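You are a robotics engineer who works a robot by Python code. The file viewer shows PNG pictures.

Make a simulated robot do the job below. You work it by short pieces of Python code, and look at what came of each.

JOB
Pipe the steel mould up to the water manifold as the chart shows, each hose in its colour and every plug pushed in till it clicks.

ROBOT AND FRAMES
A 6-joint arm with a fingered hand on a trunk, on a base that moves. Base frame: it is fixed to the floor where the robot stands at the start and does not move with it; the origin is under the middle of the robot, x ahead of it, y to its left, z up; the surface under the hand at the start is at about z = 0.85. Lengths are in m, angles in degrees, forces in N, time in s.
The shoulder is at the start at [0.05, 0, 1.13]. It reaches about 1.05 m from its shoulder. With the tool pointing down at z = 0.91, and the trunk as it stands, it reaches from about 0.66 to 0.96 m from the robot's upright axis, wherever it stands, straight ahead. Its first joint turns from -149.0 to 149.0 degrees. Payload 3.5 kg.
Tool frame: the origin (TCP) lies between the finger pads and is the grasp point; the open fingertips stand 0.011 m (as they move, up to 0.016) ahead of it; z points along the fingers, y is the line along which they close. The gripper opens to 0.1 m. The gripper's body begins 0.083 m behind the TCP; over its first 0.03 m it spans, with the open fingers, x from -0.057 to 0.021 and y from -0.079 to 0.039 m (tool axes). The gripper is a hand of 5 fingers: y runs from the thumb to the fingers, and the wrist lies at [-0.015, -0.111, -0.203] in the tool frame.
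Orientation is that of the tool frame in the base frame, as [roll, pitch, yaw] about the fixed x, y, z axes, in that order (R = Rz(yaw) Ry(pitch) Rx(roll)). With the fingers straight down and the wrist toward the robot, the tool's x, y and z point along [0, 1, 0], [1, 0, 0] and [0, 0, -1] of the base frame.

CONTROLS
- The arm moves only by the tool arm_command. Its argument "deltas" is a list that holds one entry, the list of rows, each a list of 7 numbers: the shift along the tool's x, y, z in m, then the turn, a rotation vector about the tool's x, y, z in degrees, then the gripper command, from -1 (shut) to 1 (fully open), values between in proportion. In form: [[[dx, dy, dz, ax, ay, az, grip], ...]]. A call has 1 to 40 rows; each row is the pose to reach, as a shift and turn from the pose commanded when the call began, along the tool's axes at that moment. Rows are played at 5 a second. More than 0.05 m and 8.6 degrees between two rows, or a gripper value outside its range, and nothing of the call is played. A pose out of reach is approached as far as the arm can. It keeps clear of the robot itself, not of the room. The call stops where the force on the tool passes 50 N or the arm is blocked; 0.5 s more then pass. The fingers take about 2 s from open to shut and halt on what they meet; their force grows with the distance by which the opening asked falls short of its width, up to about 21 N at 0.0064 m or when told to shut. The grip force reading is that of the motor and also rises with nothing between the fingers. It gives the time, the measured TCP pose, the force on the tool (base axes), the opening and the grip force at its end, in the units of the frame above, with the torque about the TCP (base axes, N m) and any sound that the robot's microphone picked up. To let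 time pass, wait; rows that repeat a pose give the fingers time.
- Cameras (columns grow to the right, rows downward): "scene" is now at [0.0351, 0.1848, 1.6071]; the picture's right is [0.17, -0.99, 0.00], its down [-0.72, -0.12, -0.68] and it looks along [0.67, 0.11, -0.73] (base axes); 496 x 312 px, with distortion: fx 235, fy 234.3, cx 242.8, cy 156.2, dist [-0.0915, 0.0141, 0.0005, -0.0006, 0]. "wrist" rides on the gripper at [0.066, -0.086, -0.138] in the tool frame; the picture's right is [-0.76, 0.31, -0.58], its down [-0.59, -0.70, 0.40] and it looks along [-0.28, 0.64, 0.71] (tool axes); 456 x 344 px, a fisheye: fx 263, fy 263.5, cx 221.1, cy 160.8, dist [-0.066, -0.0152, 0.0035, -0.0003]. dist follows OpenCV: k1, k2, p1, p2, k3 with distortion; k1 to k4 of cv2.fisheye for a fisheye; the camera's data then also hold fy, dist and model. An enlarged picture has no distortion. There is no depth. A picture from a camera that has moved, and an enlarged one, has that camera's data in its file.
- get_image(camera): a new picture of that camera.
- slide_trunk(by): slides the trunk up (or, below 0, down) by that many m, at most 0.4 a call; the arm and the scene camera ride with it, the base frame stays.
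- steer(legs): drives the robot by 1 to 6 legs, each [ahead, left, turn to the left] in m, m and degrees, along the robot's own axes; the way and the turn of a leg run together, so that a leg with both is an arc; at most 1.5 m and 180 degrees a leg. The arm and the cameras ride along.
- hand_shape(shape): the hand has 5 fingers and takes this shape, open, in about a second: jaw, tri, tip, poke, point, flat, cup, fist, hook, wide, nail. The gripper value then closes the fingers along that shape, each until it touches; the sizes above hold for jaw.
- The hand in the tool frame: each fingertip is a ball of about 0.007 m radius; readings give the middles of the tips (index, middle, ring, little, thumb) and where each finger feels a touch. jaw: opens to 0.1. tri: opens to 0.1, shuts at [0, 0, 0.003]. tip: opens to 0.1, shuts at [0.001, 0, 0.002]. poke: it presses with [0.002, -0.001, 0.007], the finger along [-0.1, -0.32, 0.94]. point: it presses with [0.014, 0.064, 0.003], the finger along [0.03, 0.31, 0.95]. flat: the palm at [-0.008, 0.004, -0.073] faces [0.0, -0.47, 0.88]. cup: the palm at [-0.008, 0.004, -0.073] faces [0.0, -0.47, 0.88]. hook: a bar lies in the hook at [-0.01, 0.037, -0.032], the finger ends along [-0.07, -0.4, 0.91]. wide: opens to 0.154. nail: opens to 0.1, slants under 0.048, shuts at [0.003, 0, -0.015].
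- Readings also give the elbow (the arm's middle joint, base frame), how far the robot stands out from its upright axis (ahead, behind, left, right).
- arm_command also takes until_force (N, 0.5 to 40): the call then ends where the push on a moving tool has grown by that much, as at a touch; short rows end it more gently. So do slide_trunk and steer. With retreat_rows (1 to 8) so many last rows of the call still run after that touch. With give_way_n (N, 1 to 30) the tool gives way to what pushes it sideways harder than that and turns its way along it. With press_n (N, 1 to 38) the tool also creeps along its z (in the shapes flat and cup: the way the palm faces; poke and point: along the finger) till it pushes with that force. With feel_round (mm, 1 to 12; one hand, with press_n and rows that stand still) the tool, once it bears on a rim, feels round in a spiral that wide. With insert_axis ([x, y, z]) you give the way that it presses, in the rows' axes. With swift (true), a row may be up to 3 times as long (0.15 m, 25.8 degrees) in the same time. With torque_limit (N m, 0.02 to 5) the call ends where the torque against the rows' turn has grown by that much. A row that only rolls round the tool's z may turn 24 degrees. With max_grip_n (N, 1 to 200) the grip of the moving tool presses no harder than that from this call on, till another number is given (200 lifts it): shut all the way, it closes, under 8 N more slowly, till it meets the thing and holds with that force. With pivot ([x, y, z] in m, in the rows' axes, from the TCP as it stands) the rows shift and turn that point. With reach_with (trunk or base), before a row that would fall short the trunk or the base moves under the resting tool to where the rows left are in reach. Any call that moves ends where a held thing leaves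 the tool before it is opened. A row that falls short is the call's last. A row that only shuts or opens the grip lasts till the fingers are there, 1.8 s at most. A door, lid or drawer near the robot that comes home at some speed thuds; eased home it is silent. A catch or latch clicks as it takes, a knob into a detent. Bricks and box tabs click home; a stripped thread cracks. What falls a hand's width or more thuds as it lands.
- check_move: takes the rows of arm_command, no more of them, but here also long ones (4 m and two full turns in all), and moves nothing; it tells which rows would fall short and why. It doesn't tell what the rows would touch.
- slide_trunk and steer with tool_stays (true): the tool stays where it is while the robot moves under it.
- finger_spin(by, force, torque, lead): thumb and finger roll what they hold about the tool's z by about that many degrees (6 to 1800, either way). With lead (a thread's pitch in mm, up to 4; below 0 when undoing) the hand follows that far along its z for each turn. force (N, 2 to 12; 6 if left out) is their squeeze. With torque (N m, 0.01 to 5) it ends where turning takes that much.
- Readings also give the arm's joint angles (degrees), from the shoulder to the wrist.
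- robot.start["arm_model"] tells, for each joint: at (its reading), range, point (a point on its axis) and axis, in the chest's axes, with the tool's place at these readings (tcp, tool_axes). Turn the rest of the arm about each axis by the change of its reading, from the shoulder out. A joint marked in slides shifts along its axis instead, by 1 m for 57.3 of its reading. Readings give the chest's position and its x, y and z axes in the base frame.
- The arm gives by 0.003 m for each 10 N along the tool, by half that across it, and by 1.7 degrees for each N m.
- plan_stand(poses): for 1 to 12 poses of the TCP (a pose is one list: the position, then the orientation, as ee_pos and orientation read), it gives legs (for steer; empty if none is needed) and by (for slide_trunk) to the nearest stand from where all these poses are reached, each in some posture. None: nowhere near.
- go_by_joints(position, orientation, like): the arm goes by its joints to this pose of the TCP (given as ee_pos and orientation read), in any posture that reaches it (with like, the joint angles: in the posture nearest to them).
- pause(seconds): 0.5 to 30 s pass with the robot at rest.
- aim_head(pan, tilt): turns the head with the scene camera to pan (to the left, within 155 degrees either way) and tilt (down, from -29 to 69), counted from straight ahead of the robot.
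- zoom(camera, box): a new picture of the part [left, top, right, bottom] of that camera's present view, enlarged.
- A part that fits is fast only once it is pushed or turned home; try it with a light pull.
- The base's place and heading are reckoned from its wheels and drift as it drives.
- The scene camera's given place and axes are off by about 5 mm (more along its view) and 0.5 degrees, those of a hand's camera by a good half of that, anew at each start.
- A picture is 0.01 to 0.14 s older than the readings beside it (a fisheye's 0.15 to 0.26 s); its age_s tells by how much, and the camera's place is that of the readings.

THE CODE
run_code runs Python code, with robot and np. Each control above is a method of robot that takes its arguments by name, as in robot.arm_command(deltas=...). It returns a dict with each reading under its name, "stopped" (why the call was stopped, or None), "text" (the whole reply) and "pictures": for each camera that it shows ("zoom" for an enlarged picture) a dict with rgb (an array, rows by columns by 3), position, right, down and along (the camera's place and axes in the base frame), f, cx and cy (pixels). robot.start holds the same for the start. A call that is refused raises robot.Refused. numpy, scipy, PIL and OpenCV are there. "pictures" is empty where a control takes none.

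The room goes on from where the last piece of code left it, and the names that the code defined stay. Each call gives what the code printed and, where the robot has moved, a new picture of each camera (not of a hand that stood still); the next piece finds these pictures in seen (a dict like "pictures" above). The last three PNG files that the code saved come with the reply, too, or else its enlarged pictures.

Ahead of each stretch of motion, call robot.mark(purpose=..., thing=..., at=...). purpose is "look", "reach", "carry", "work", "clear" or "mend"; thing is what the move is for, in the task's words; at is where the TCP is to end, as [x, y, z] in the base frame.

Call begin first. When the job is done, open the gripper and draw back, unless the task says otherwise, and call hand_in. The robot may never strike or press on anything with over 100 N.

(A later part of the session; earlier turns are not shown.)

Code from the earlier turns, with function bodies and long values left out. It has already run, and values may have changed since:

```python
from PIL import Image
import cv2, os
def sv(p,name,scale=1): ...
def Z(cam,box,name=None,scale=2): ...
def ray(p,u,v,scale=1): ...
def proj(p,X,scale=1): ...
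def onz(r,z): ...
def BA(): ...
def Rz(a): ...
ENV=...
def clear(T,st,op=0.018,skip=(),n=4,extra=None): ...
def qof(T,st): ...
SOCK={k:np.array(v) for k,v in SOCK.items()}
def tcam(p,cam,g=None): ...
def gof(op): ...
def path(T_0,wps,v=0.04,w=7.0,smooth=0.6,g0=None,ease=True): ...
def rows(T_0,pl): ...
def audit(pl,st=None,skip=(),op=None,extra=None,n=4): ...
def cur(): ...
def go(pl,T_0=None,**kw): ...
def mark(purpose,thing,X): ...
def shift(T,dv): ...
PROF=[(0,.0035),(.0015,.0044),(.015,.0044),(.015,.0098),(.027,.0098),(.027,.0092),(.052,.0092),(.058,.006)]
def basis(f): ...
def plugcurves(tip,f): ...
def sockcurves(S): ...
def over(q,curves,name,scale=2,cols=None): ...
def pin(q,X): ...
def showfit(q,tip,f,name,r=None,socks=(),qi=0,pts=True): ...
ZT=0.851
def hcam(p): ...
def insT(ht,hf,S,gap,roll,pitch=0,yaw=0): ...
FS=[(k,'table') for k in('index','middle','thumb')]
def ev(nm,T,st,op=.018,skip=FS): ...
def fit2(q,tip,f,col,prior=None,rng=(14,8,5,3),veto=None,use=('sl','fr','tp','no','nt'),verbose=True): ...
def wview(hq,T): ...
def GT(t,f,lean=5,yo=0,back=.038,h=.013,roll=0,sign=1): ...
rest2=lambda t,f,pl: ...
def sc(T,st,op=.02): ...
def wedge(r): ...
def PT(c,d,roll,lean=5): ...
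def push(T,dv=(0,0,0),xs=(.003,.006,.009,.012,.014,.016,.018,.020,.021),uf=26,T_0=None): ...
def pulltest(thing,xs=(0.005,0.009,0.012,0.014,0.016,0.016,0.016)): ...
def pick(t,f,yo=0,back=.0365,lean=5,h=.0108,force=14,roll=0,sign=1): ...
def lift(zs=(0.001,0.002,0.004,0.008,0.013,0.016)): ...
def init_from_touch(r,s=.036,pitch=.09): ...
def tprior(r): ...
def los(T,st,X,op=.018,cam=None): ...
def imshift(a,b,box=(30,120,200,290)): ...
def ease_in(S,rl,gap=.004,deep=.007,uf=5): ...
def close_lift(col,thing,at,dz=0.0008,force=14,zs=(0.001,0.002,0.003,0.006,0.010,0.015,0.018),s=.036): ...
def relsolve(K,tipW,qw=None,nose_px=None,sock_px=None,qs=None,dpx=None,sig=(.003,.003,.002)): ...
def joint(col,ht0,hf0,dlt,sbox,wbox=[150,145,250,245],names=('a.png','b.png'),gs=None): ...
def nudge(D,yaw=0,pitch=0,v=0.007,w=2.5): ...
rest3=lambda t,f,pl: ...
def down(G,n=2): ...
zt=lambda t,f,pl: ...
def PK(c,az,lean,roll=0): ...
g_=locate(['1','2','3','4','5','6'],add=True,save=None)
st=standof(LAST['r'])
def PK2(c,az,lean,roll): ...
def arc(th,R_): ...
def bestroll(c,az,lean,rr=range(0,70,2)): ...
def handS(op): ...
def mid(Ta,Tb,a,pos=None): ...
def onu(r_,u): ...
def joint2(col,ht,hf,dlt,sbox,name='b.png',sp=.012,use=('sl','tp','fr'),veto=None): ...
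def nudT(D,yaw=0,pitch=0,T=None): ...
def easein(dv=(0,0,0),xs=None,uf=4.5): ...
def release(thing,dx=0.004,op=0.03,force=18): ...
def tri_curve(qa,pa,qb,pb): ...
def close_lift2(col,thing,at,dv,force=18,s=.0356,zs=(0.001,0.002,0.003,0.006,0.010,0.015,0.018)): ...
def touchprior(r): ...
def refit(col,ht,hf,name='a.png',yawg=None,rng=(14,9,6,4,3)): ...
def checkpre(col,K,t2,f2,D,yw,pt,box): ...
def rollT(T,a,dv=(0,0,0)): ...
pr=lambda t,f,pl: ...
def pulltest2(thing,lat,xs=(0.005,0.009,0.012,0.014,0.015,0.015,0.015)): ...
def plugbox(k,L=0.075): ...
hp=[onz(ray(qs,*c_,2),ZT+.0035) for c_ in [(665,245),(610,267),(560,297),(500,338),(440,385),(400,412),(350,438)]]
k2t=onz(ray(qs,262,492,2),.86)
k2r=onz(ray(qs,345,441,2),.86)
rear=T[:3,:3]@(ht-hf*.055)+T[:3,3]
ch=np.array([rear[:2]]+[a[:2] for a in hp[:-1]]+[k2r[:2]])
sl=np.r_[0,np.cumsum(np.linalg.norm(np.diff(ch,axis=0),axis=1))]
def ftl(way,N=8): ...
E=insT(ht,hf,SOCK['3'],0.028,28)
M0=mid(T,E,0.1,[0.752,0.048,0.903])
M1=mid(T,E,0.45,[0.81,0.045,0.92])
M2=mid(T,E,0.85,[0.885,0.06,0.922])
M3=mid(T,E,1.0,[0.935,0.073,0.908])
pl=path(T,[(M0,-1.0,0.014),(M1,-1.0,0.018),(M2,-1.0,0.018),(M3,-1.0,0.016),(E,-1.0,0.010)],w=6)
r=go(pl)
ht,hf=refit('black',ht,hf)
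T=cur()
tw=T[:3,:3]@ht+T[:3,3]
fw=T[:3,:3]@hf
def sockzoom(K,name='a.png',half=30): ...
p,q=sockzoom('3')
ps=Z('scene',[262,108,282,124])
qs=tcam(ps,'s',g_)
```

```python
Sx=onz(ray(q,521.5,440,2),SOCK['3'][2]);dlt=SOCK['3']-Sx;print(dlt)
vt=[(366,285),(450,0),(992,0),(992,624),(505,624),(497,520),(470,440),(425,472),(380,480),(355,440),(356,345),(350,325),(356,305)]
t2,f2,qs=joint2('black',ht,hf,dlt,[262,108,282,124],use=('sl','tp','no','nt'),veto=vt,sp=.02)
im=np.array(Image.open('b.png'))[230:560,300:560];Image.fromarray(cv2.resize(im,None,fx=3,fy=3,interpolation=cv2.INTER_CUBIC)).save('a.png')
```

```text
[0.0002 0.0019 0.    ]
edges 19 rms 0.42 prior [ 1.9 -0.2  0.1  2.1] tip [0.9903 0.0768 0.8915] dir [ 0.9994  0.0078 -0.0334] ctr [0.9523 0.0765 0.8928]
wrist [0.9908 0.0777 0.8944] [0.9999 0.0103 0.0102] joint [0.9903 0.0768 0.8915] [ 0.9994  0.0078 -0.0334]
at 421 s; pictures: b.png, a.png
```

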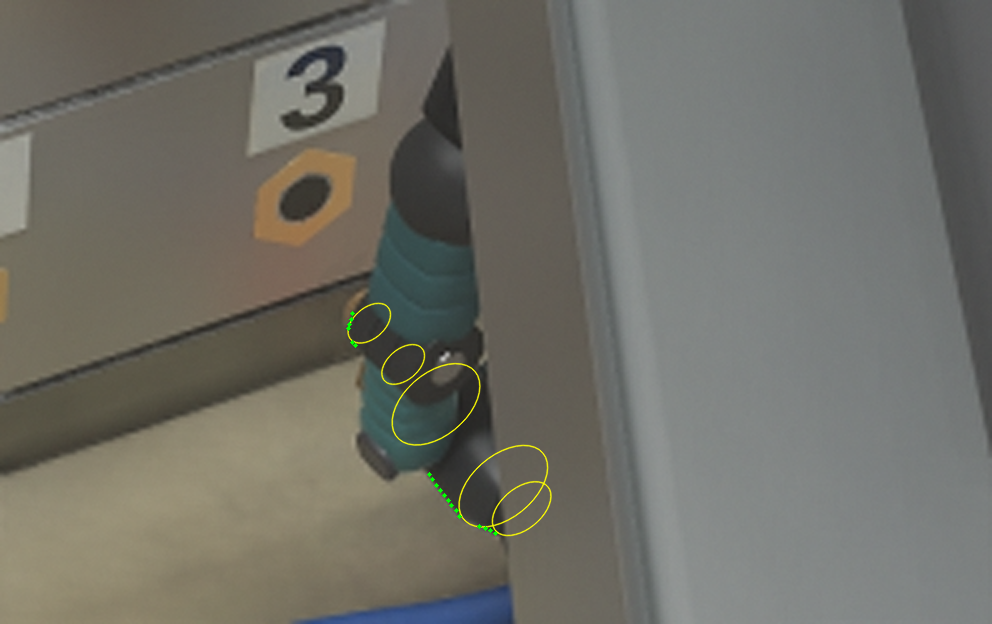

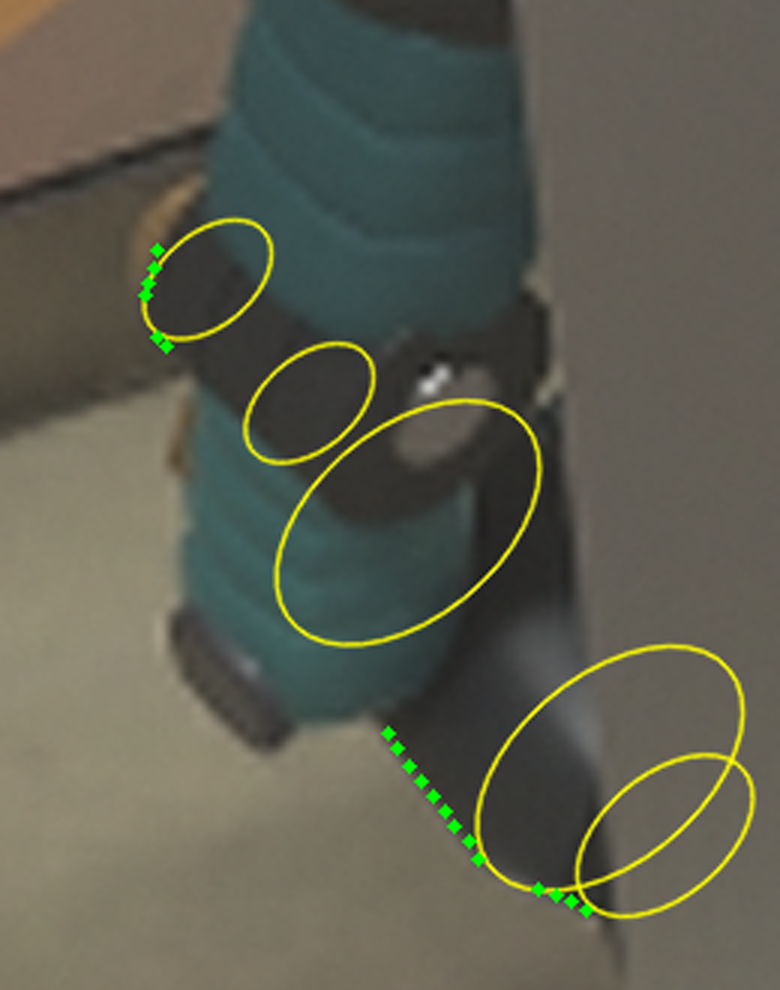

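```python
t2,f2,qs=joint2('black',ht,hf,dlt,[262,108,282,124],use=('sl','tp'),veto=vt,sp=.008)
print(PROF)
def full_outline(tip,f):
    f,a,b=basis(f);t=np.linspace(0,2*np.pi,40);return [np.array(tip)-f*s+rr*(np.outer(np.cos(t),a)+np.outer(np.sin(t),b)) for s,rr in PROF]
over(qs,full_outline(t2,f2),'b.png',scale=6)
im=np.array(Image.open('b.png'))[690:1680,900:1680];Image.fromarray(im).save('a.png');Image.fromarray(im[:8,:8]).save('b.png')
```

```text
edges 12 rms 0.23 prior [ 0.7 -0.1  0.  -0.1] tip [0.9907 0.0774 0.8943] dir [0.9999 0.0103 0.011 ] ctr [0.9527 0.077  0.8938]
wrist [0.9908 0.0777 0.8944] [0.9999 0.0103 0.0102] joint [0.9907 0.0774 0.8943] [0.9999 0.0103 0.011 ]
[(0, 0.0035), (0.0013, 0.0043), (0.0135, 0.0043), (0.0252, 0.0088), (0.0487, 0.0088), (0.055, 0.0058)]
at 421 s; pictures: a.png, b.png
```

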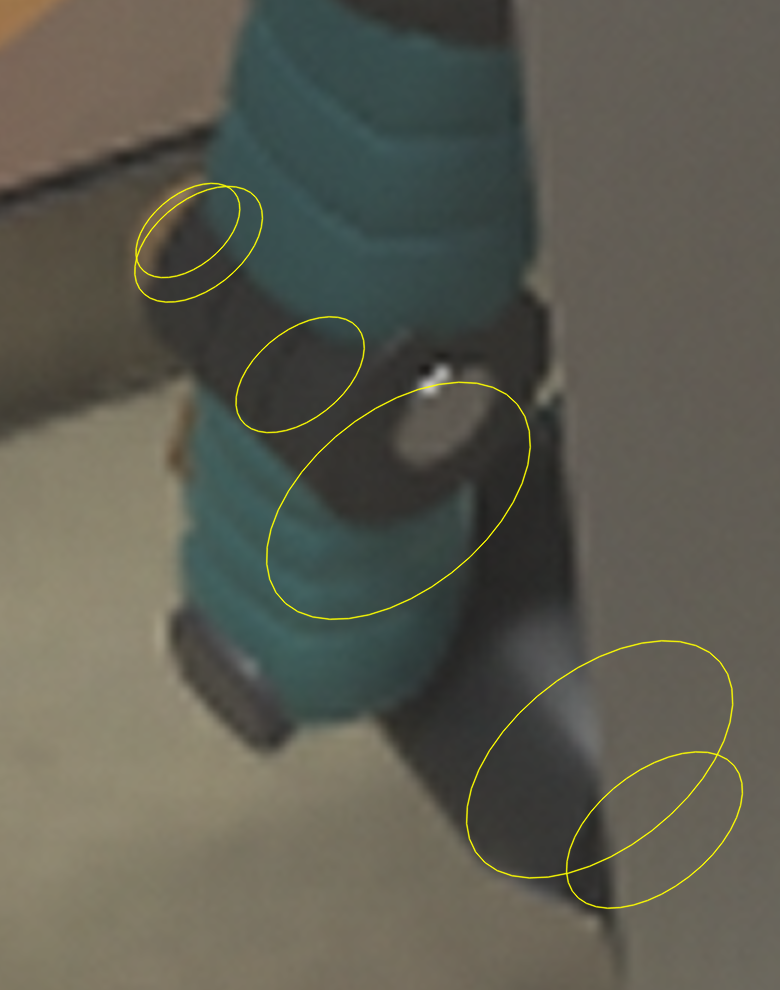

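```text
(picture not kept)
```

```python
t2=np.array([0.9908,0.0777,0.8944]);f2=np.array([1,0.01,0.02]);f2/=np.linalg.norm(f2);D=SOCK['3']-t2-[0.007,0,0];yw,pt=-0.5,0
G=nudT(D,yw,pt);mark('carry','black hose plug for port 3',G[:3,3]);Tb=cur();psb=Z('scene',[262,106,282,122])
r=nudge(D,yw,pt);print('moved',cur()[:3,3]-Tb[:3,3],'wanted',G[:3,3]-Tb[:3,3])
t2e=t2+D;f2e=Rz(yw)@f2
ps=Z('scene',[262,106,282,122]);qs=tcam(ps,'s',g_)
def big(qs,curves,name,box=(230,170,530,530)):
    over(qs,curves,name,scale=6);im=np.array(Image.open(name))[box[1]*3:box[3]*3,box[0]*3:box[2]*3];Image.fromarray(im).save(name)
big(qs,full_outline(t2e,f2e)+sockcurves(SOCK['3']),'a.png');big(qs,[],'b.png')
```

```text
tcp [0.975  0.0707 0.897 ] F [ 0.4 -0.5 -0.4] {'stopped': None, 'clock': 422.8, 'torque': [0.01, -0.04, -0.01], 'opening': 0.0123, 'gripper_force': 18.5, 'touch': [[0.0091, 0.0085, 0.0039], [-0.0098, 0.008, 0.0029], None, None, [0.0006, -0.0103, 0.0032]], "joints allow a turn about the tool's z of": [30.0, -130.0]} q [22.3, 83.3, 0.0, 15.6, -7.7, -77.8, 67.6] chestz 1.2143
  tips [[0.0094, 0.0128, 0.0036], [-0.011, 0.0127, 0.004], [0.0012, -0.0142, 0.0036]]
  touch-tip mm [[-0.3, -4.3, 0.3], [1.2, -4.7, -1.1], [-0.6, 3.9, -0.4]]
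moved [ 0.0214 -0.0033  0.0014] wanted [ 0.0216 -0.0033  0.0008]
at 423 s; pictures: scene, wrist, a.png, b.png
```

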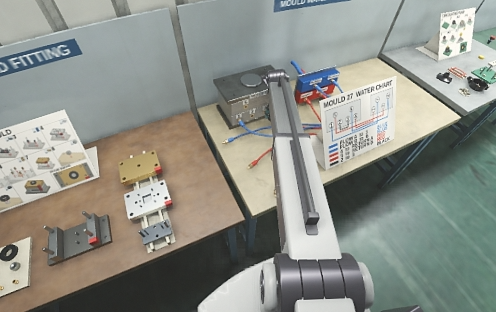

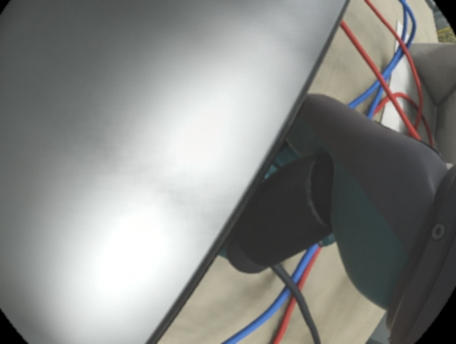

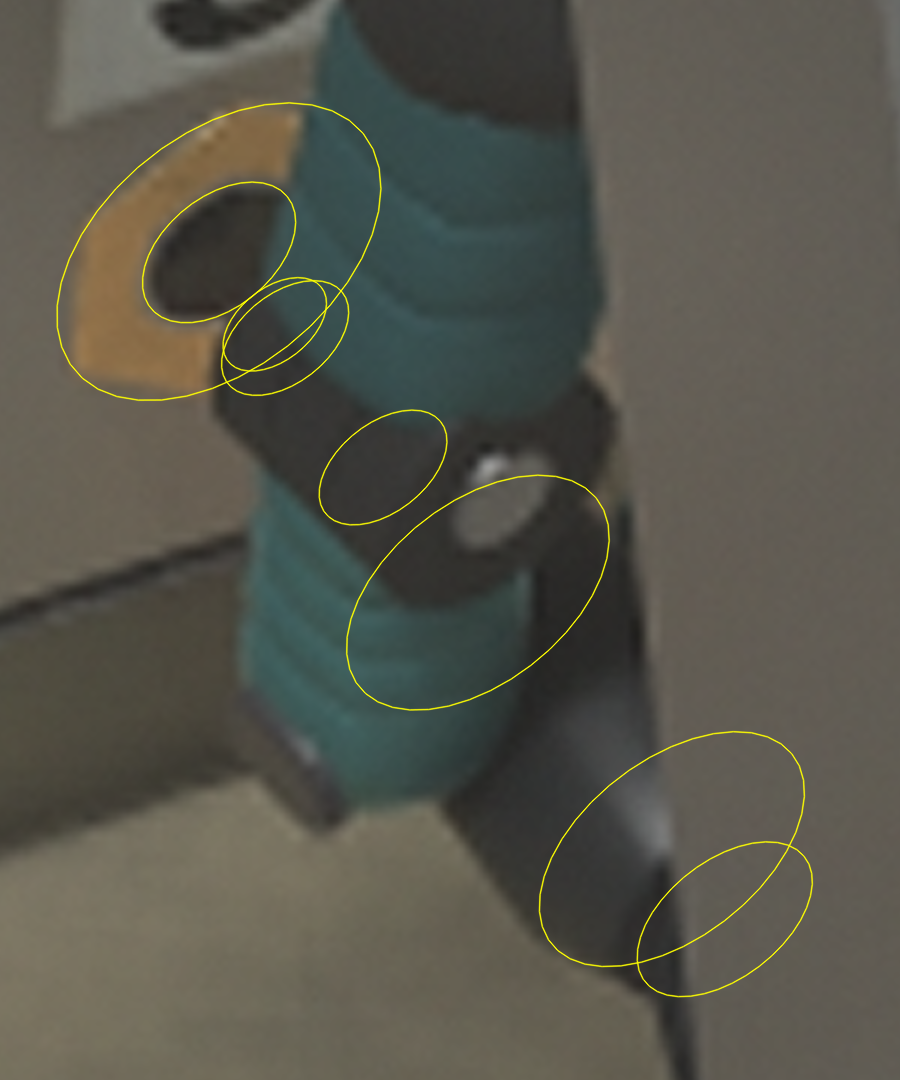

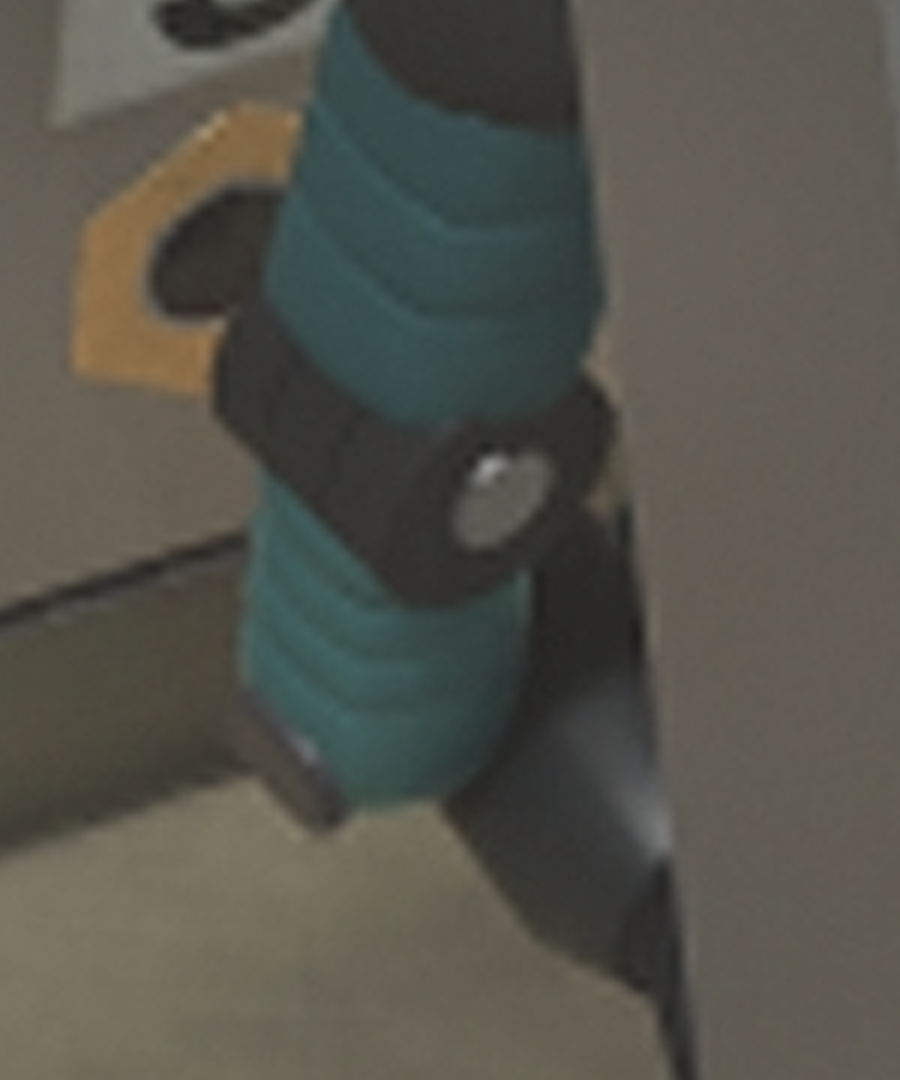

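```python
A_=cv2.resize(psb['rgb'],None,fx=4,fy=4,interpolation=cv2.INTER_CUBIC);B_=cv2.resize(ps['rgb'],None,fx=4,fy=4,interpolation=cv2.INTER_CUBIC)
Image.fromarray(np.clip(np.hstack([A_[200:1248,480:1100],B_[200:1248,480:1100]])*1.5,0,255).astype(np.uint8)).save('a.png')
def tm(A,B,bx,sr=260):
    t=A[bx[1]:bx[3],bx[0]:bx[2]];x0,y0=max(0,bx[0]-sr),max(0,bx[1]-sr);s=B[y0:bx[3]+40,x0:bx[2]+60];m=cv2.matchTemplate(s,t,cv2.TM_CCOEFF_NORMED);_,v,_,l=cv2.minMaxLoc(m);return (l[0]+x0-bx[0],l[1]+y0-bx[1]),round(v,2)
print('ball',tm(A_,B_,(775,370,900,590)),'knuckle',tm(A_,B_,(740,720,940,920)),'tip',tm(A_,B_,(740,900,880,1050)),'sleeve',tm(A_,B_,(850,1040,985,1180)),'socket',tm(A_,B_,(495,420,590,610),sr=20))
for nm,X in (('ball',[0,-0.03,-0.055]),('tip',[0,-0.014,0.003]),('rear',[-0.012,0,0.002])):
    a_=Tb[:3,:3]@X+Tb[:3,3];b_=G[:3,:3]@X+G[:3,3];print(nm,((pin(qs,b_)-pin(qs,a_))*4).round(1))
X=SOCK['3']-[0.04,0,0];print('px per mm u,v,z',[((pin(qs,X+np.eye(3)[i]*.001)-pin(qs,X))*4).round(1) for i in range(3)])
```

```text
ball ((-92, -176), 0.82) knuckle ((-101, -177), 0.98) tip ((-101, -177), 0.98) sleeve ((-101, -177), 0.99) socket ((0, 0), 0.98)
ball [[ -91.4 -175.6]]
tip [[ -85.8 -175.3]]
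rear [[ -88.2 -175. ]]
px per mm u,v,z [array([[-5.5, -7.1]]), array([[-9.9,  3.3]]), array([[ 1. , -8.4]])]
at 423 s; pictures: a.png
```

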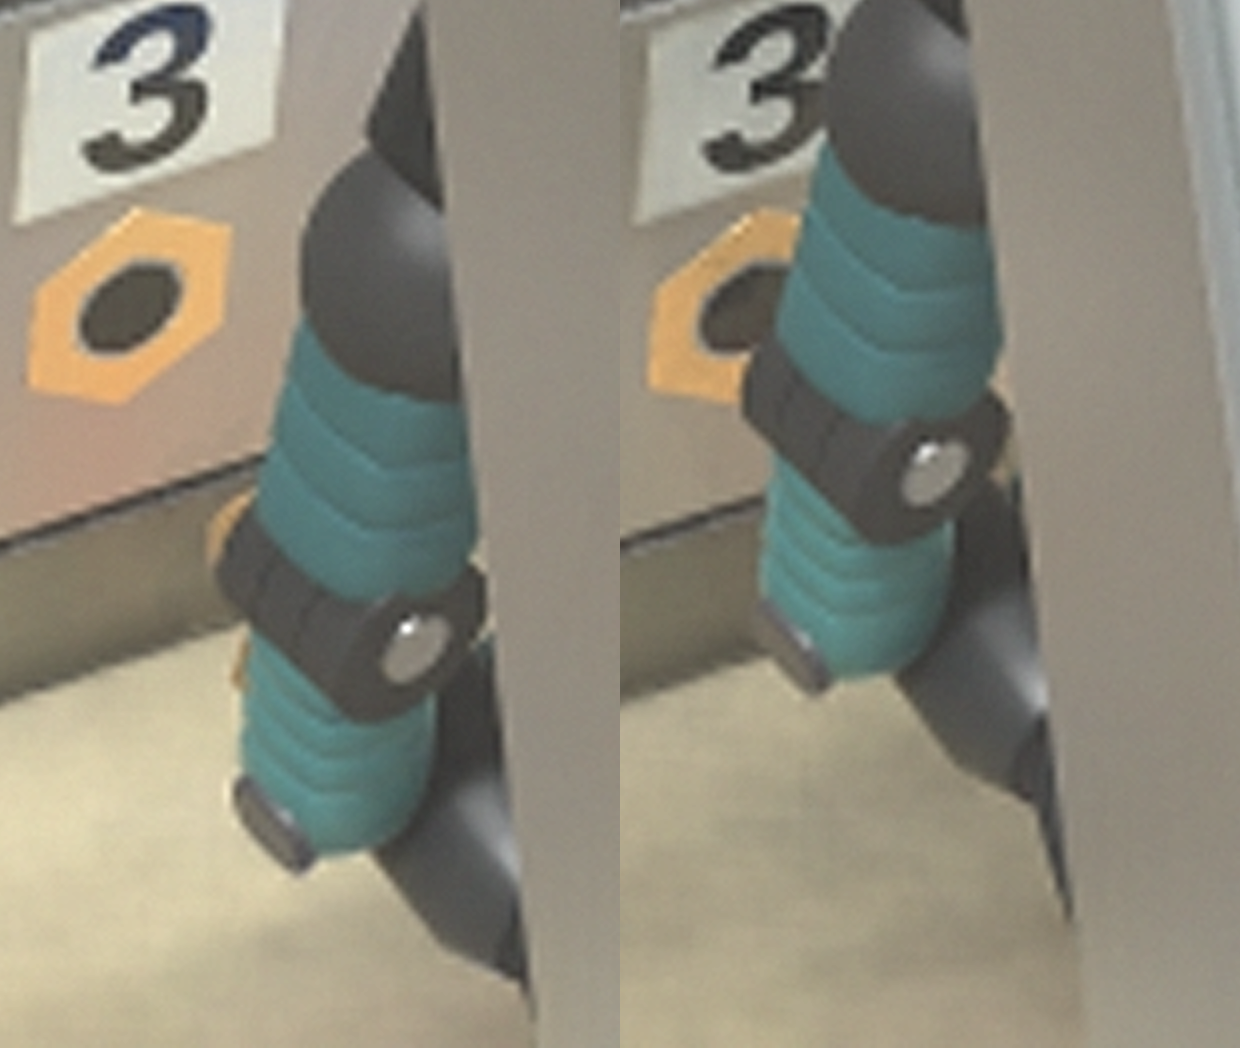

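```python
mark('work','push black plug into port 3',cur()[:3,3]+[0.02,0,0])
r=easein(dv=(0,0.0002,0))
ps2=Z('scene',[262,106,282,122],'b.png')
C_=cv2.resize(ps2['rgb'],None,fx=4,fy=4,interpolation=cv2.INTER_CUBIC)
print('sleeve',tm(B_,C_,(749,863,884,1003)),'tip',tm(B_,C_,(639,723,779,873)))
```

```text
tcp [0.9882 0.0693 0.8967] F [-2.4 -0.5 -0.7] {'stopped': "stopped in row 10: the force on the tool changed by as much as was asked; the commanded pose now lies on the row's line, as far along as the tool got", 'clock': 425.2, 'torque': [0.01, -0.03, 0.0], 'opening': 0.0118, 'gripper_force': 17.7, 'touch': [[0.0087, 0.0072, 0.0043], [-0.0095, 0.0089, 0.0024], None, None, [-0.0002, -0.0093, 0.0025]], "joints allow a turn about the tool's z of": [30.0, -130.0], 'stopped in row 10': "the force on the tool changed by as much as was asked; the commanded pose now lies on the row's line, as far along as the tool got"} q [22.0, 83.5, 0.0, 16.2, -7.7, -78.0, 67.9] chestz 1.2143
  tips [[0.0094, 0.0128, 0.0036], [-0.0092, 0.0129, 0.0036], [-0.0015, -0.0138, 0.0035]]
  touch-tip mm [[-0.7, -5.6, 0.7], [-0.3, -4.0, -1.2], [1.3, 4.5, -1.0]]
moved [ 0.0131 -0.0014 -0.0003]
sleeve ((-46, -81), 0.93) tip ((-48, -82), 0.97)
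at 425 s; pictures: scene, wrist, b.png
```

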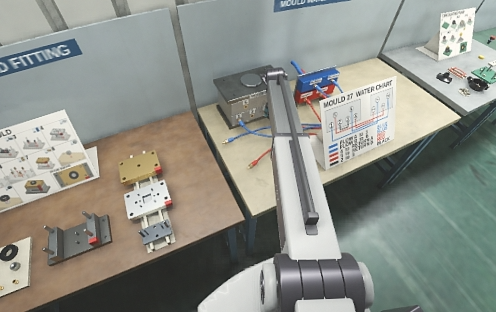

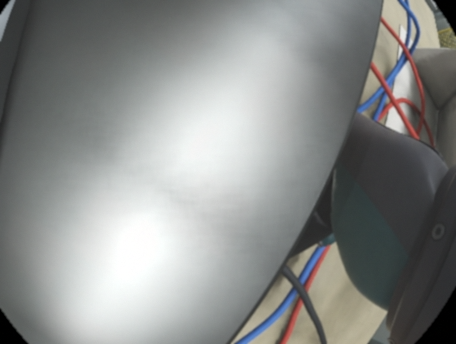

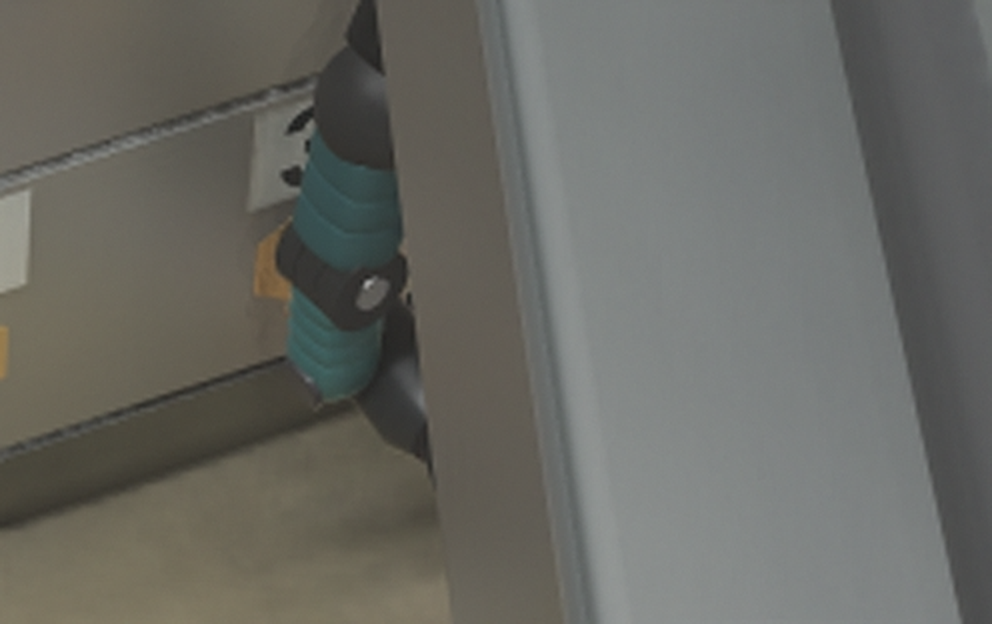

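```python
def push2(lat=0.003,xs=(.003,.006,.009,.012,.014,.016,.018,.020,.021),uf=26):
    T=cur();ey=-T[:3,1];pl=[(shift(T,np.array([x,0,0])+ey*lat*min(1,x/.018)),-1.0) for x in xs]
    r=go(pl,T_0=T,until_force=uf,max_grip_n=200);wedge(r);print('HEARD',r.get('heard'));return r
r=push2()
Z('scene',[262,106,282,122],'a.png')
if r.get('heard') and 'snap' in r['heard']:
    r=pulltest2('black plug in port 3',0.003)
    Z('scene',[262,106,282,122],'b.png')
```

```text
tcp [1.0014 0.0712 0.8984] F [-19.9  -3.5  -0.7] {'stopped': None, 'clock': 427.3, 'torque': [-0.08, -0.09, -0.09], 'opening': 0.0118, 'gripper_force': 21.2, 'touch': [[0.008, 0.0089, 0.0044], [-0.0093, 0.0092, 0.0048], None, None, [-0.0036, -0.0076, 0.0026]], "joints allow a turn about the tool's z of": [20.0, -120.0], 'heard': 'snap'} q [21.4, 83.6, 0.0, 17.0, -7.6, -78.6, 68.7] chestz 1.2144
  tips [[0.0085, 0.0127, 0.0042], [-0.0098, 0.0145, 0.0026], [-0.0042, -0.0131, 0.0021]]
  touch-tip mm [[-0.5, -3.8, 0.2], [0.5, -5.3, 2.2], [0.6, 5.5, 0.5]]
HEARD snap
tcp [0.9974 0.0714 0.8982] F [9.4 1.2 1.1] {'stopped': None, 'clock': 428.8, 'mean force': [9.14, 2.04, 1.29], 'torque': [-0.01, -0.08, 0.01], 'opening': 0.011, 'gripper_force': 20.8, 'touch': [[0.0087, 0.0098, 0.0046], [-0.0098, 0.0093, 0.0039], None, None, [-0.0018, -0.0075, 0.0031]], "joints allow a turn about the tool's z of": [20.0, -130.0]} q [21.7, 83.6, 0.0, 16.6, -7.3, -78.0, 68.4] chestz 1.2147
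  tips [[0.009, 0.014, 0.004], [-0.0083, 0.0141, 0.0047], [-0.0028, -0.0132, 0.0023]]
PULL [9.2 1.6 1.3]
at 429 s; pictures: scene, wrist, a.png, b.png
```

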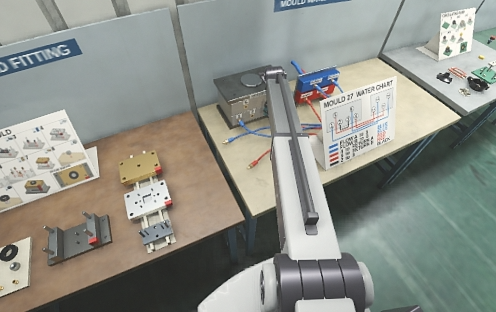

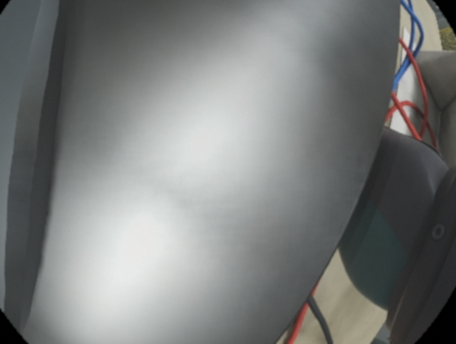

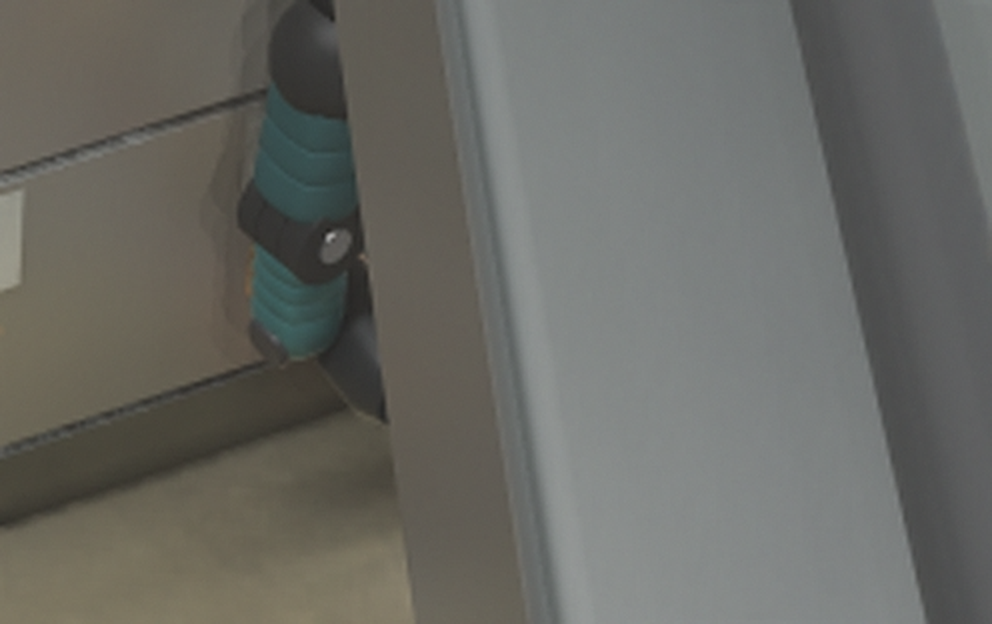

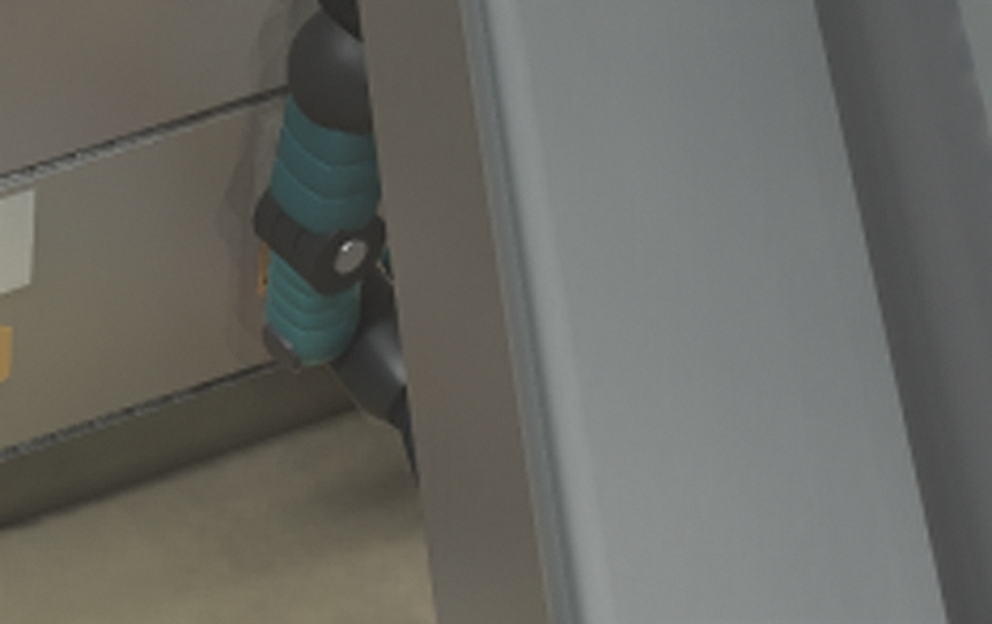

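```python
r=release('black plug in port 3',op=0.027,force=21)
ps=Z('scene',[190,90,340,220],'a.png');qs=tcam(ps,'s',g_)
k2t=onz(ray(qs,521,527,2),.86);k2r=onz(ray(qs,535,470,2),.86);fK=(k2t-k2r)/np.linalg.norm(k2t-k2r);print(k2t,k2r,np.degrees(np.arctan2(fK[1],fK[0])))
tK=k2t-fK*0.036
ENV['p3']=plugbox('3')
for yo in (-15,0,15):
    G=GT(tK,Rz(yo)@fK,lean=5,back=.036,h=.0097);ev('K2',G,st,op=.03)
```

```text
tcp [0.9971 0.0698 0.8973] F [-0.9 -0.5 -1.1] {'stopped': None, 'clock': 430.7, 'mean force': [-0.2, 0.05, -0.22], 'torque': [0.04, 0.04, -0.01], 'opening': 0.0282, 'gripper_force': 0.1, "joints allow a turn about the tool's z of": [20.0, -120.0]} q [21.7, 83.6, 0.0, 16.7, -7.5, -78.3, 68.5] chestz 1.2138
  tips [[0.0078, 0.0216, 0.0027], [-0.0079, 0.0216, 0.0046], [0.0001, -0.0209, 0.0024]]
[0.6029 0.2694 0.86  ] [0.644  0.2329 0.86  ] 138.40567813948547
    K2 [ 39.  69.  -3.  40. -69. -89.] m -14.1 [(0.0341, 'ring', 'table'), (0.0453, 'little', 'table')]
    K2 [ 37.  70.  -1.  38. -78. -98.] m -5.7 [(0.0341, 'ring', 'table'), (0.0453, 'little', 'table')]
    K2 [  35.   72.    0.   35.  -86. -107.] m 1.6 [(0.0341, 'ring', 'table'), (0.0453, 'little', 'table')]
at 431 s; pictures: scene, wrist, a.png
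```

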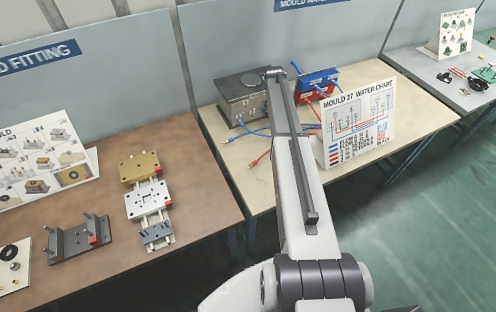

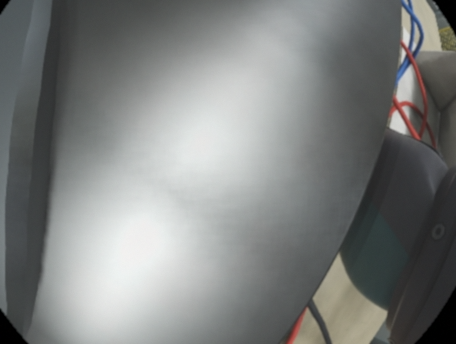

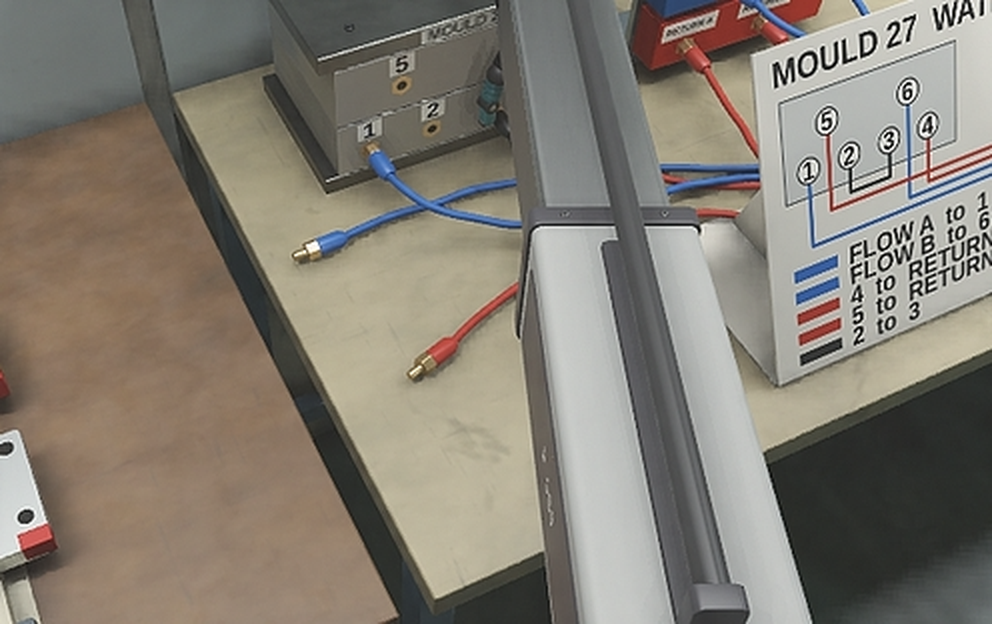

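```python
T=cur();g=gof(0.03);g1=gof(0.027)
H=PT([0.69,0.185,0.905],145,0);ev('H',H,st,op=.03)
W1=shift(T,-T[:3,2]*0.028+[-0.014,0.006,0.004]);W2=PT([0.90,0.10,0.945],35,15);W3=PT([0.80,0.15,0.94],90,5)
pl=path(T,[(W1,g1,0.015),(W2,g,0.03),(W3,g,0.04),(H,g,0.03)],w=7.5);audit(pl,skip=FS,n=8)
print(robot.check_move(deltas=[rows(T,pl)])['text'][:300])
```

```text
H [ 38.  78.   2.  36. -88. -99.] m 7.8 [(0.0728, 'wrist', 'chart'), (0.0784, 'ring', 'table')]
25 rows; clear [(-0.0033, 0, ('thumb', 'p3')), (-0.0011, 0, ('middle', 'p4')), (0.003, 0, ('index', 'p4')), (0.0038, 0, ('middle', 'p3')), (0.0046, 0, ('index', 'p3')), (0.0063, 0, ('index', 'mould')), (0.0728, 24, ('wrist', 'chart')), (0.073, 7, ('ring', 'p3'))]
 qmin [ 22.  78.   0.   2.  -9. -88. -99.] qmax [ 38.  86.   0.  17.  37. -57.  68.] maxstep [ 1.  1.  0.  1.  5.  4. 10.]
every row is in reach
fingertips at the last pose, as now bent (base frame): [[0.687, 0.258, 0.902], [0.7, 0.249, 0.9], [0.696, 0.207, 0.944], [0.705, 0.202, 0.952], [0.671, 0.218, 0.901]]
at 431 s; pictures: scene, wrist
```

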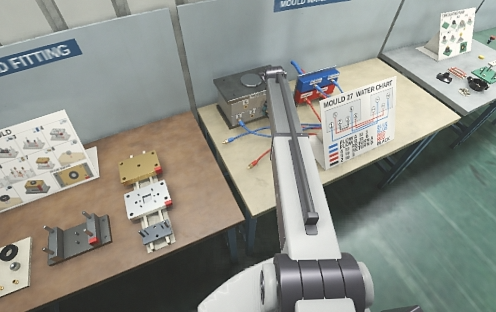

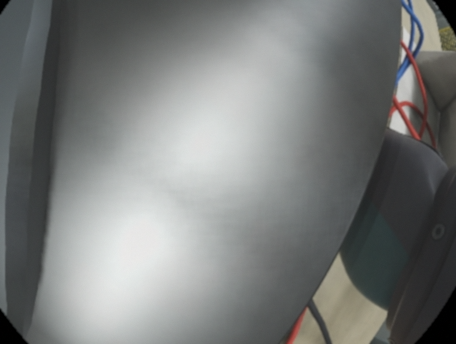

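```python
for i in range(6): print(i,[c for c in clear(pl[i][0],st,op=.028,n=80) if c[2] in('p3','p4')][:3])
mark('reach','black hose plug for port 2',[0.67,0.2,0.862]);r=go(pl)
pw=robot.get_image(camera='wrist')['pictures']['wrist'];sv(pw,'a.png',2)
ps=Z('scene',[220,90,340,180],'b.png')
```

```text
0 [(-0.0028, 'thumb', 'p3'), (-0.0014, 'middle', 'p4'), (0.0027, 'index', 'p4')]
1 [(0.0043, 'thumb', 'p3'), (0.0057, 'middle', 'p4'), (0.0066, 'middle', 'p3')]
2 [(0.009, 'middle', 'p3'), (0.0096, 'index', 'p3'), (0.0137, 'middle', 'p4')]
3 [(0.01, 'index', 'p3'), (0.01, 'middle', 'p3'), (0.0217, 'middle', 'p4')]
4 [(0.0097, 'index', 'p3'), (0.0098, 'middle', 'p3'), (0.0267, 'thumb', 'p3')]
5 [(0.0132, 'index', 'p3'), (0.0132, 'middle', 'p3'), (0.0332, 'thumb', 'p3')]
tcp [0.6897 0.1854 0.9037] F [-1.1 -0.2 -0.5] {'stopped': None, 'clock': 436.8, 'torque': [0.01, -0.02, 0.01], 'opening': 0.0321, 'gripper_force': 0.1, "joints allow a turn about the tool's z of": [10.0, -60.0]} q [37.5, 77.5, 0.0, 1.5, 36.3, -87.4, -99.4] chestz 1.2143
  tips [[0.0079, 0.023, 0.0031], [-0.0081, 0.0222, 0.0028], [0.0007, -0.023, 0.0032]]
at 437 s; pictures: scene, wrist, a.png, b.png
```

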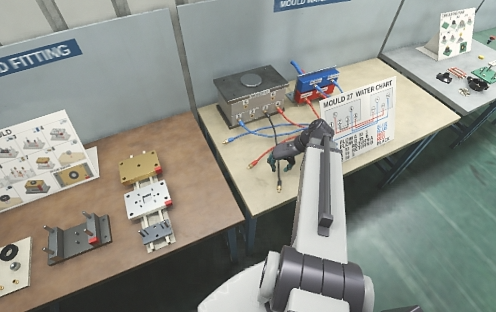

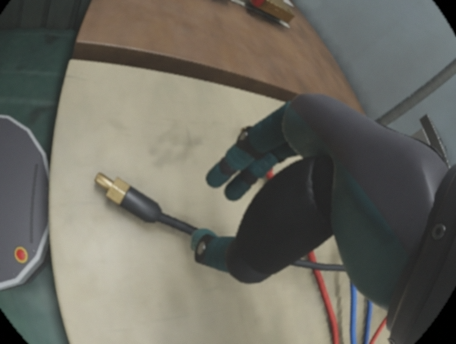

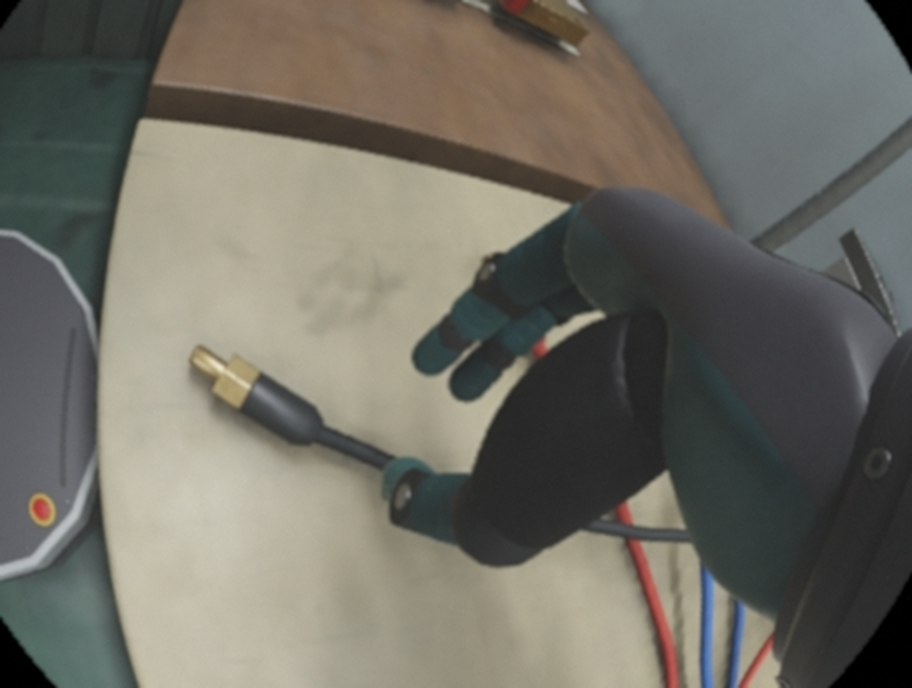

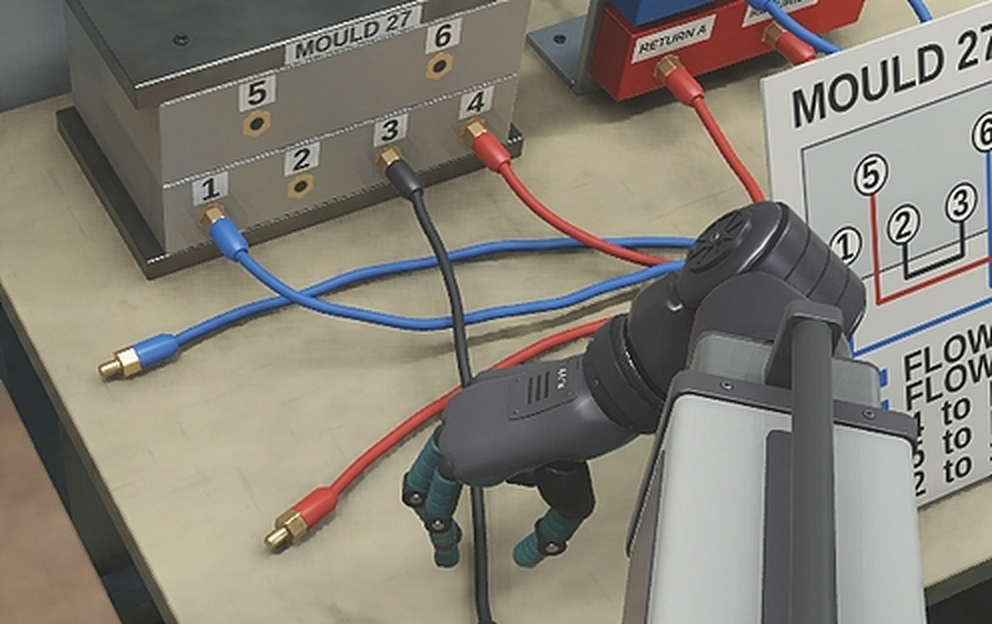

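```python
qw=wview(hcam(pw),cur());a_=onz(ray(qw,196,354,2),.86);b_=onz(ray(qw,317,430,2),.86);f0=(a_-b_)/np.linalg.norm(a_-b_)
p=Z('wrist',[80,150,180,250]);q=wview(hcam(p),cur())
tK,fK=fit2(q,a_,f0,'black',prior=rest2,rng=(14,8,5,3));showfit(q,tK,fK,'a.png');print(np.degrees(np.arctan2(fK[1],fK[0])))
for yo in (0,5,10,15):
  for lean in (5,8):
    G=GT(tK,fK,lean=lean,yo=yo,back=.036,h=.0097);print(yo,lean,qof(G,st).round(1), qof(shift(G,[0,0,.03]),st).round(1))
```

```text
edges 98 rms 1.01 prior [0.1 4.2] tip [0.6184 0.2243 0.8611] dir [-0.8482  0.5269  0.0547] ctr [0.6506 0.2042 0.859 ]
148.14971672380017
0 5 [  38.8   71.4    0.     0.1   35.5  -85.1 -106.4] [  38.8   74.8    0.    -0.4   35.4  -87.9 -104.4]
0 8 [  38.6   71.5    0.     0.7   35.   -87.4 -104.2] [  38.6   74.9    0.     0.2   34.9  -90.2 -102.3]
5 5 [  38.2   71.7    0.     0.6   34.4  -87.7 -109.6] [  38.2   75.1    0.     0.1   34.3  -90.5 -107.7]
5 8 [  37.9   71.8    0.     1.2   33.7  -90.  -107.4] [  37.9   75.2    0.     0.7   33.7  -92.7 -105.6]
10 5 [  37.5   72.     0.     1.1   33.1  -90.3 -112.8] [  37.5   75.3    0.     0.6   33.1  -93.1 -111. ]
10 8 [  37.1   72.1    0.     1.6   32.3  -92.4 -110.6] [  37.1   75.4    0.     1.1   32.4  -95.2 -108.9]
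15 5 [  36.8   72.3    0.     1.5   31.7  -92.7 -116.1] [  36.8   75.6    0.     1.    31.8  -95.5 -114.4]
15 8 [  36.3   72.4    0.     2.1   30.8  -94.7 -113.9] [  36.3   75.6    0.     1.6   31.   -97.5 -112.2]
at 437 s; pictures: a.png
```

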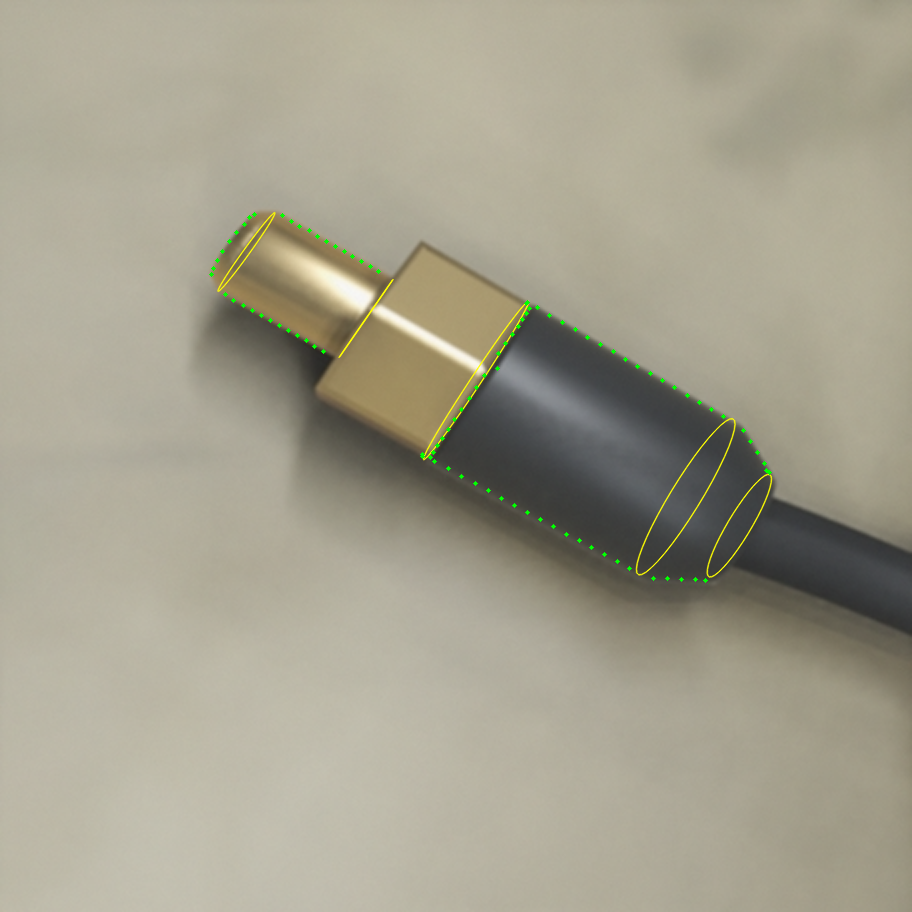

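```python
tK,fK=fit2(q,tK,fK,'black',prior=rest3,rng=(5,3))
G=GT(tK,fK,lean=6,yo=8,back=.036,h=.0097);T=cur();g=gof(0.03);mark('reach','black hose plug for port 2',G[:3,3])
pl=path(T,[(shift(G,-fK*0.008+[0,0,0.024]),g,0.02),(shift(G,[0,0,0.008]),g,0.012),(G,g,0.006)],smooth=0.3)+[(G,g)]*2;audit(pl,skip=FS)
ck=robot.check_move(deltas=[rows(T,pl)])['text'];print(ck[:200])
if ck.startswith('every row'):
    r=go(pl);wedge(r)
    p=Z('wrist',[140,130,270,260]);q=wview(hcam(p),cur())
    t_,f_=fit2(q,tK,fK,'black',prior=rest2,rng=(12,8,5,3),use=('fr','no','nt','sl'));showfit(q,t_,f_,'a.png',r)
    print(np.linalg.inv(cur())@np.r_[t_,1],cur()[:3,:3].T@f_)
```

```text
edges 98 rms 1.1 prior [0.  9.8] tip [0.6188 0.2244 0.8603] dir [-0.8384  0.545   0.0046] ctr [0.6506 0.2037 0.8601]
9 rows; clear [(0.0336, 6, ('ring', 'table')), (0.0444, 6, ('little', 'table')), (0.0741, 0, ('wrist', 'chart')), (0.0808, 6, ('palm', 'table'))]
 qmin [  37.   72.    0.    1.   34.  -91. -110.] qmax [  38.   77.    0.    1.   36.  -88. -100.] maxstep [0. 1. 0. 0. 1. 2. 4.]
every row is in reach
fingertips at the last pose, as now bent (base frame): [[0.641, 0.276, 0.859], [0.656, 0.27, 0.858], [0.66, 0.227, 0.9], [0.67, 0.224, 0.907], [0.632, 0.232, 0.859]]
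tcp [0.6487 0.2057 0.8622] F [-0.9  1.8  3.8] {'stopped': None, 'clock': 438.9, 'mean force': [-0.41, 0.42, 2.52], 'torque': [0.06, -0.08, 0.03], 'opening': 0.032, 'gripper_force': 0.1, 'touch': [None, [-0.012, 0.0232, 0.0108], None, None, None], "joints allow a turn about the tool's z of": [0.0, -70.0]} q [37.8, 72.2, 0.0, 1.0, 33.7, -89.8, -109.6] chestz 1.2144
  tips [[0.0079, 0.023, 0.0031], [-0.0081, 0.0222, 0.0028], [0.0007, -0.023, 0.0032]]
  touch-tip mm [None, [-3.9, 1.0, 8.0], None]
edges 87 rms 0.64 prior [0.1 3.7] tip [0.6178 0.2245 0.8609] dir [-0.8442  0.5342  0.0446] ctr [0.6499 0.2042 0.8592]
[0.0356 0.0039 0.0052 1.    ] [0.9899 0.127  0.0627]
at 439 s; pictures: scene, wrist, a.png
```

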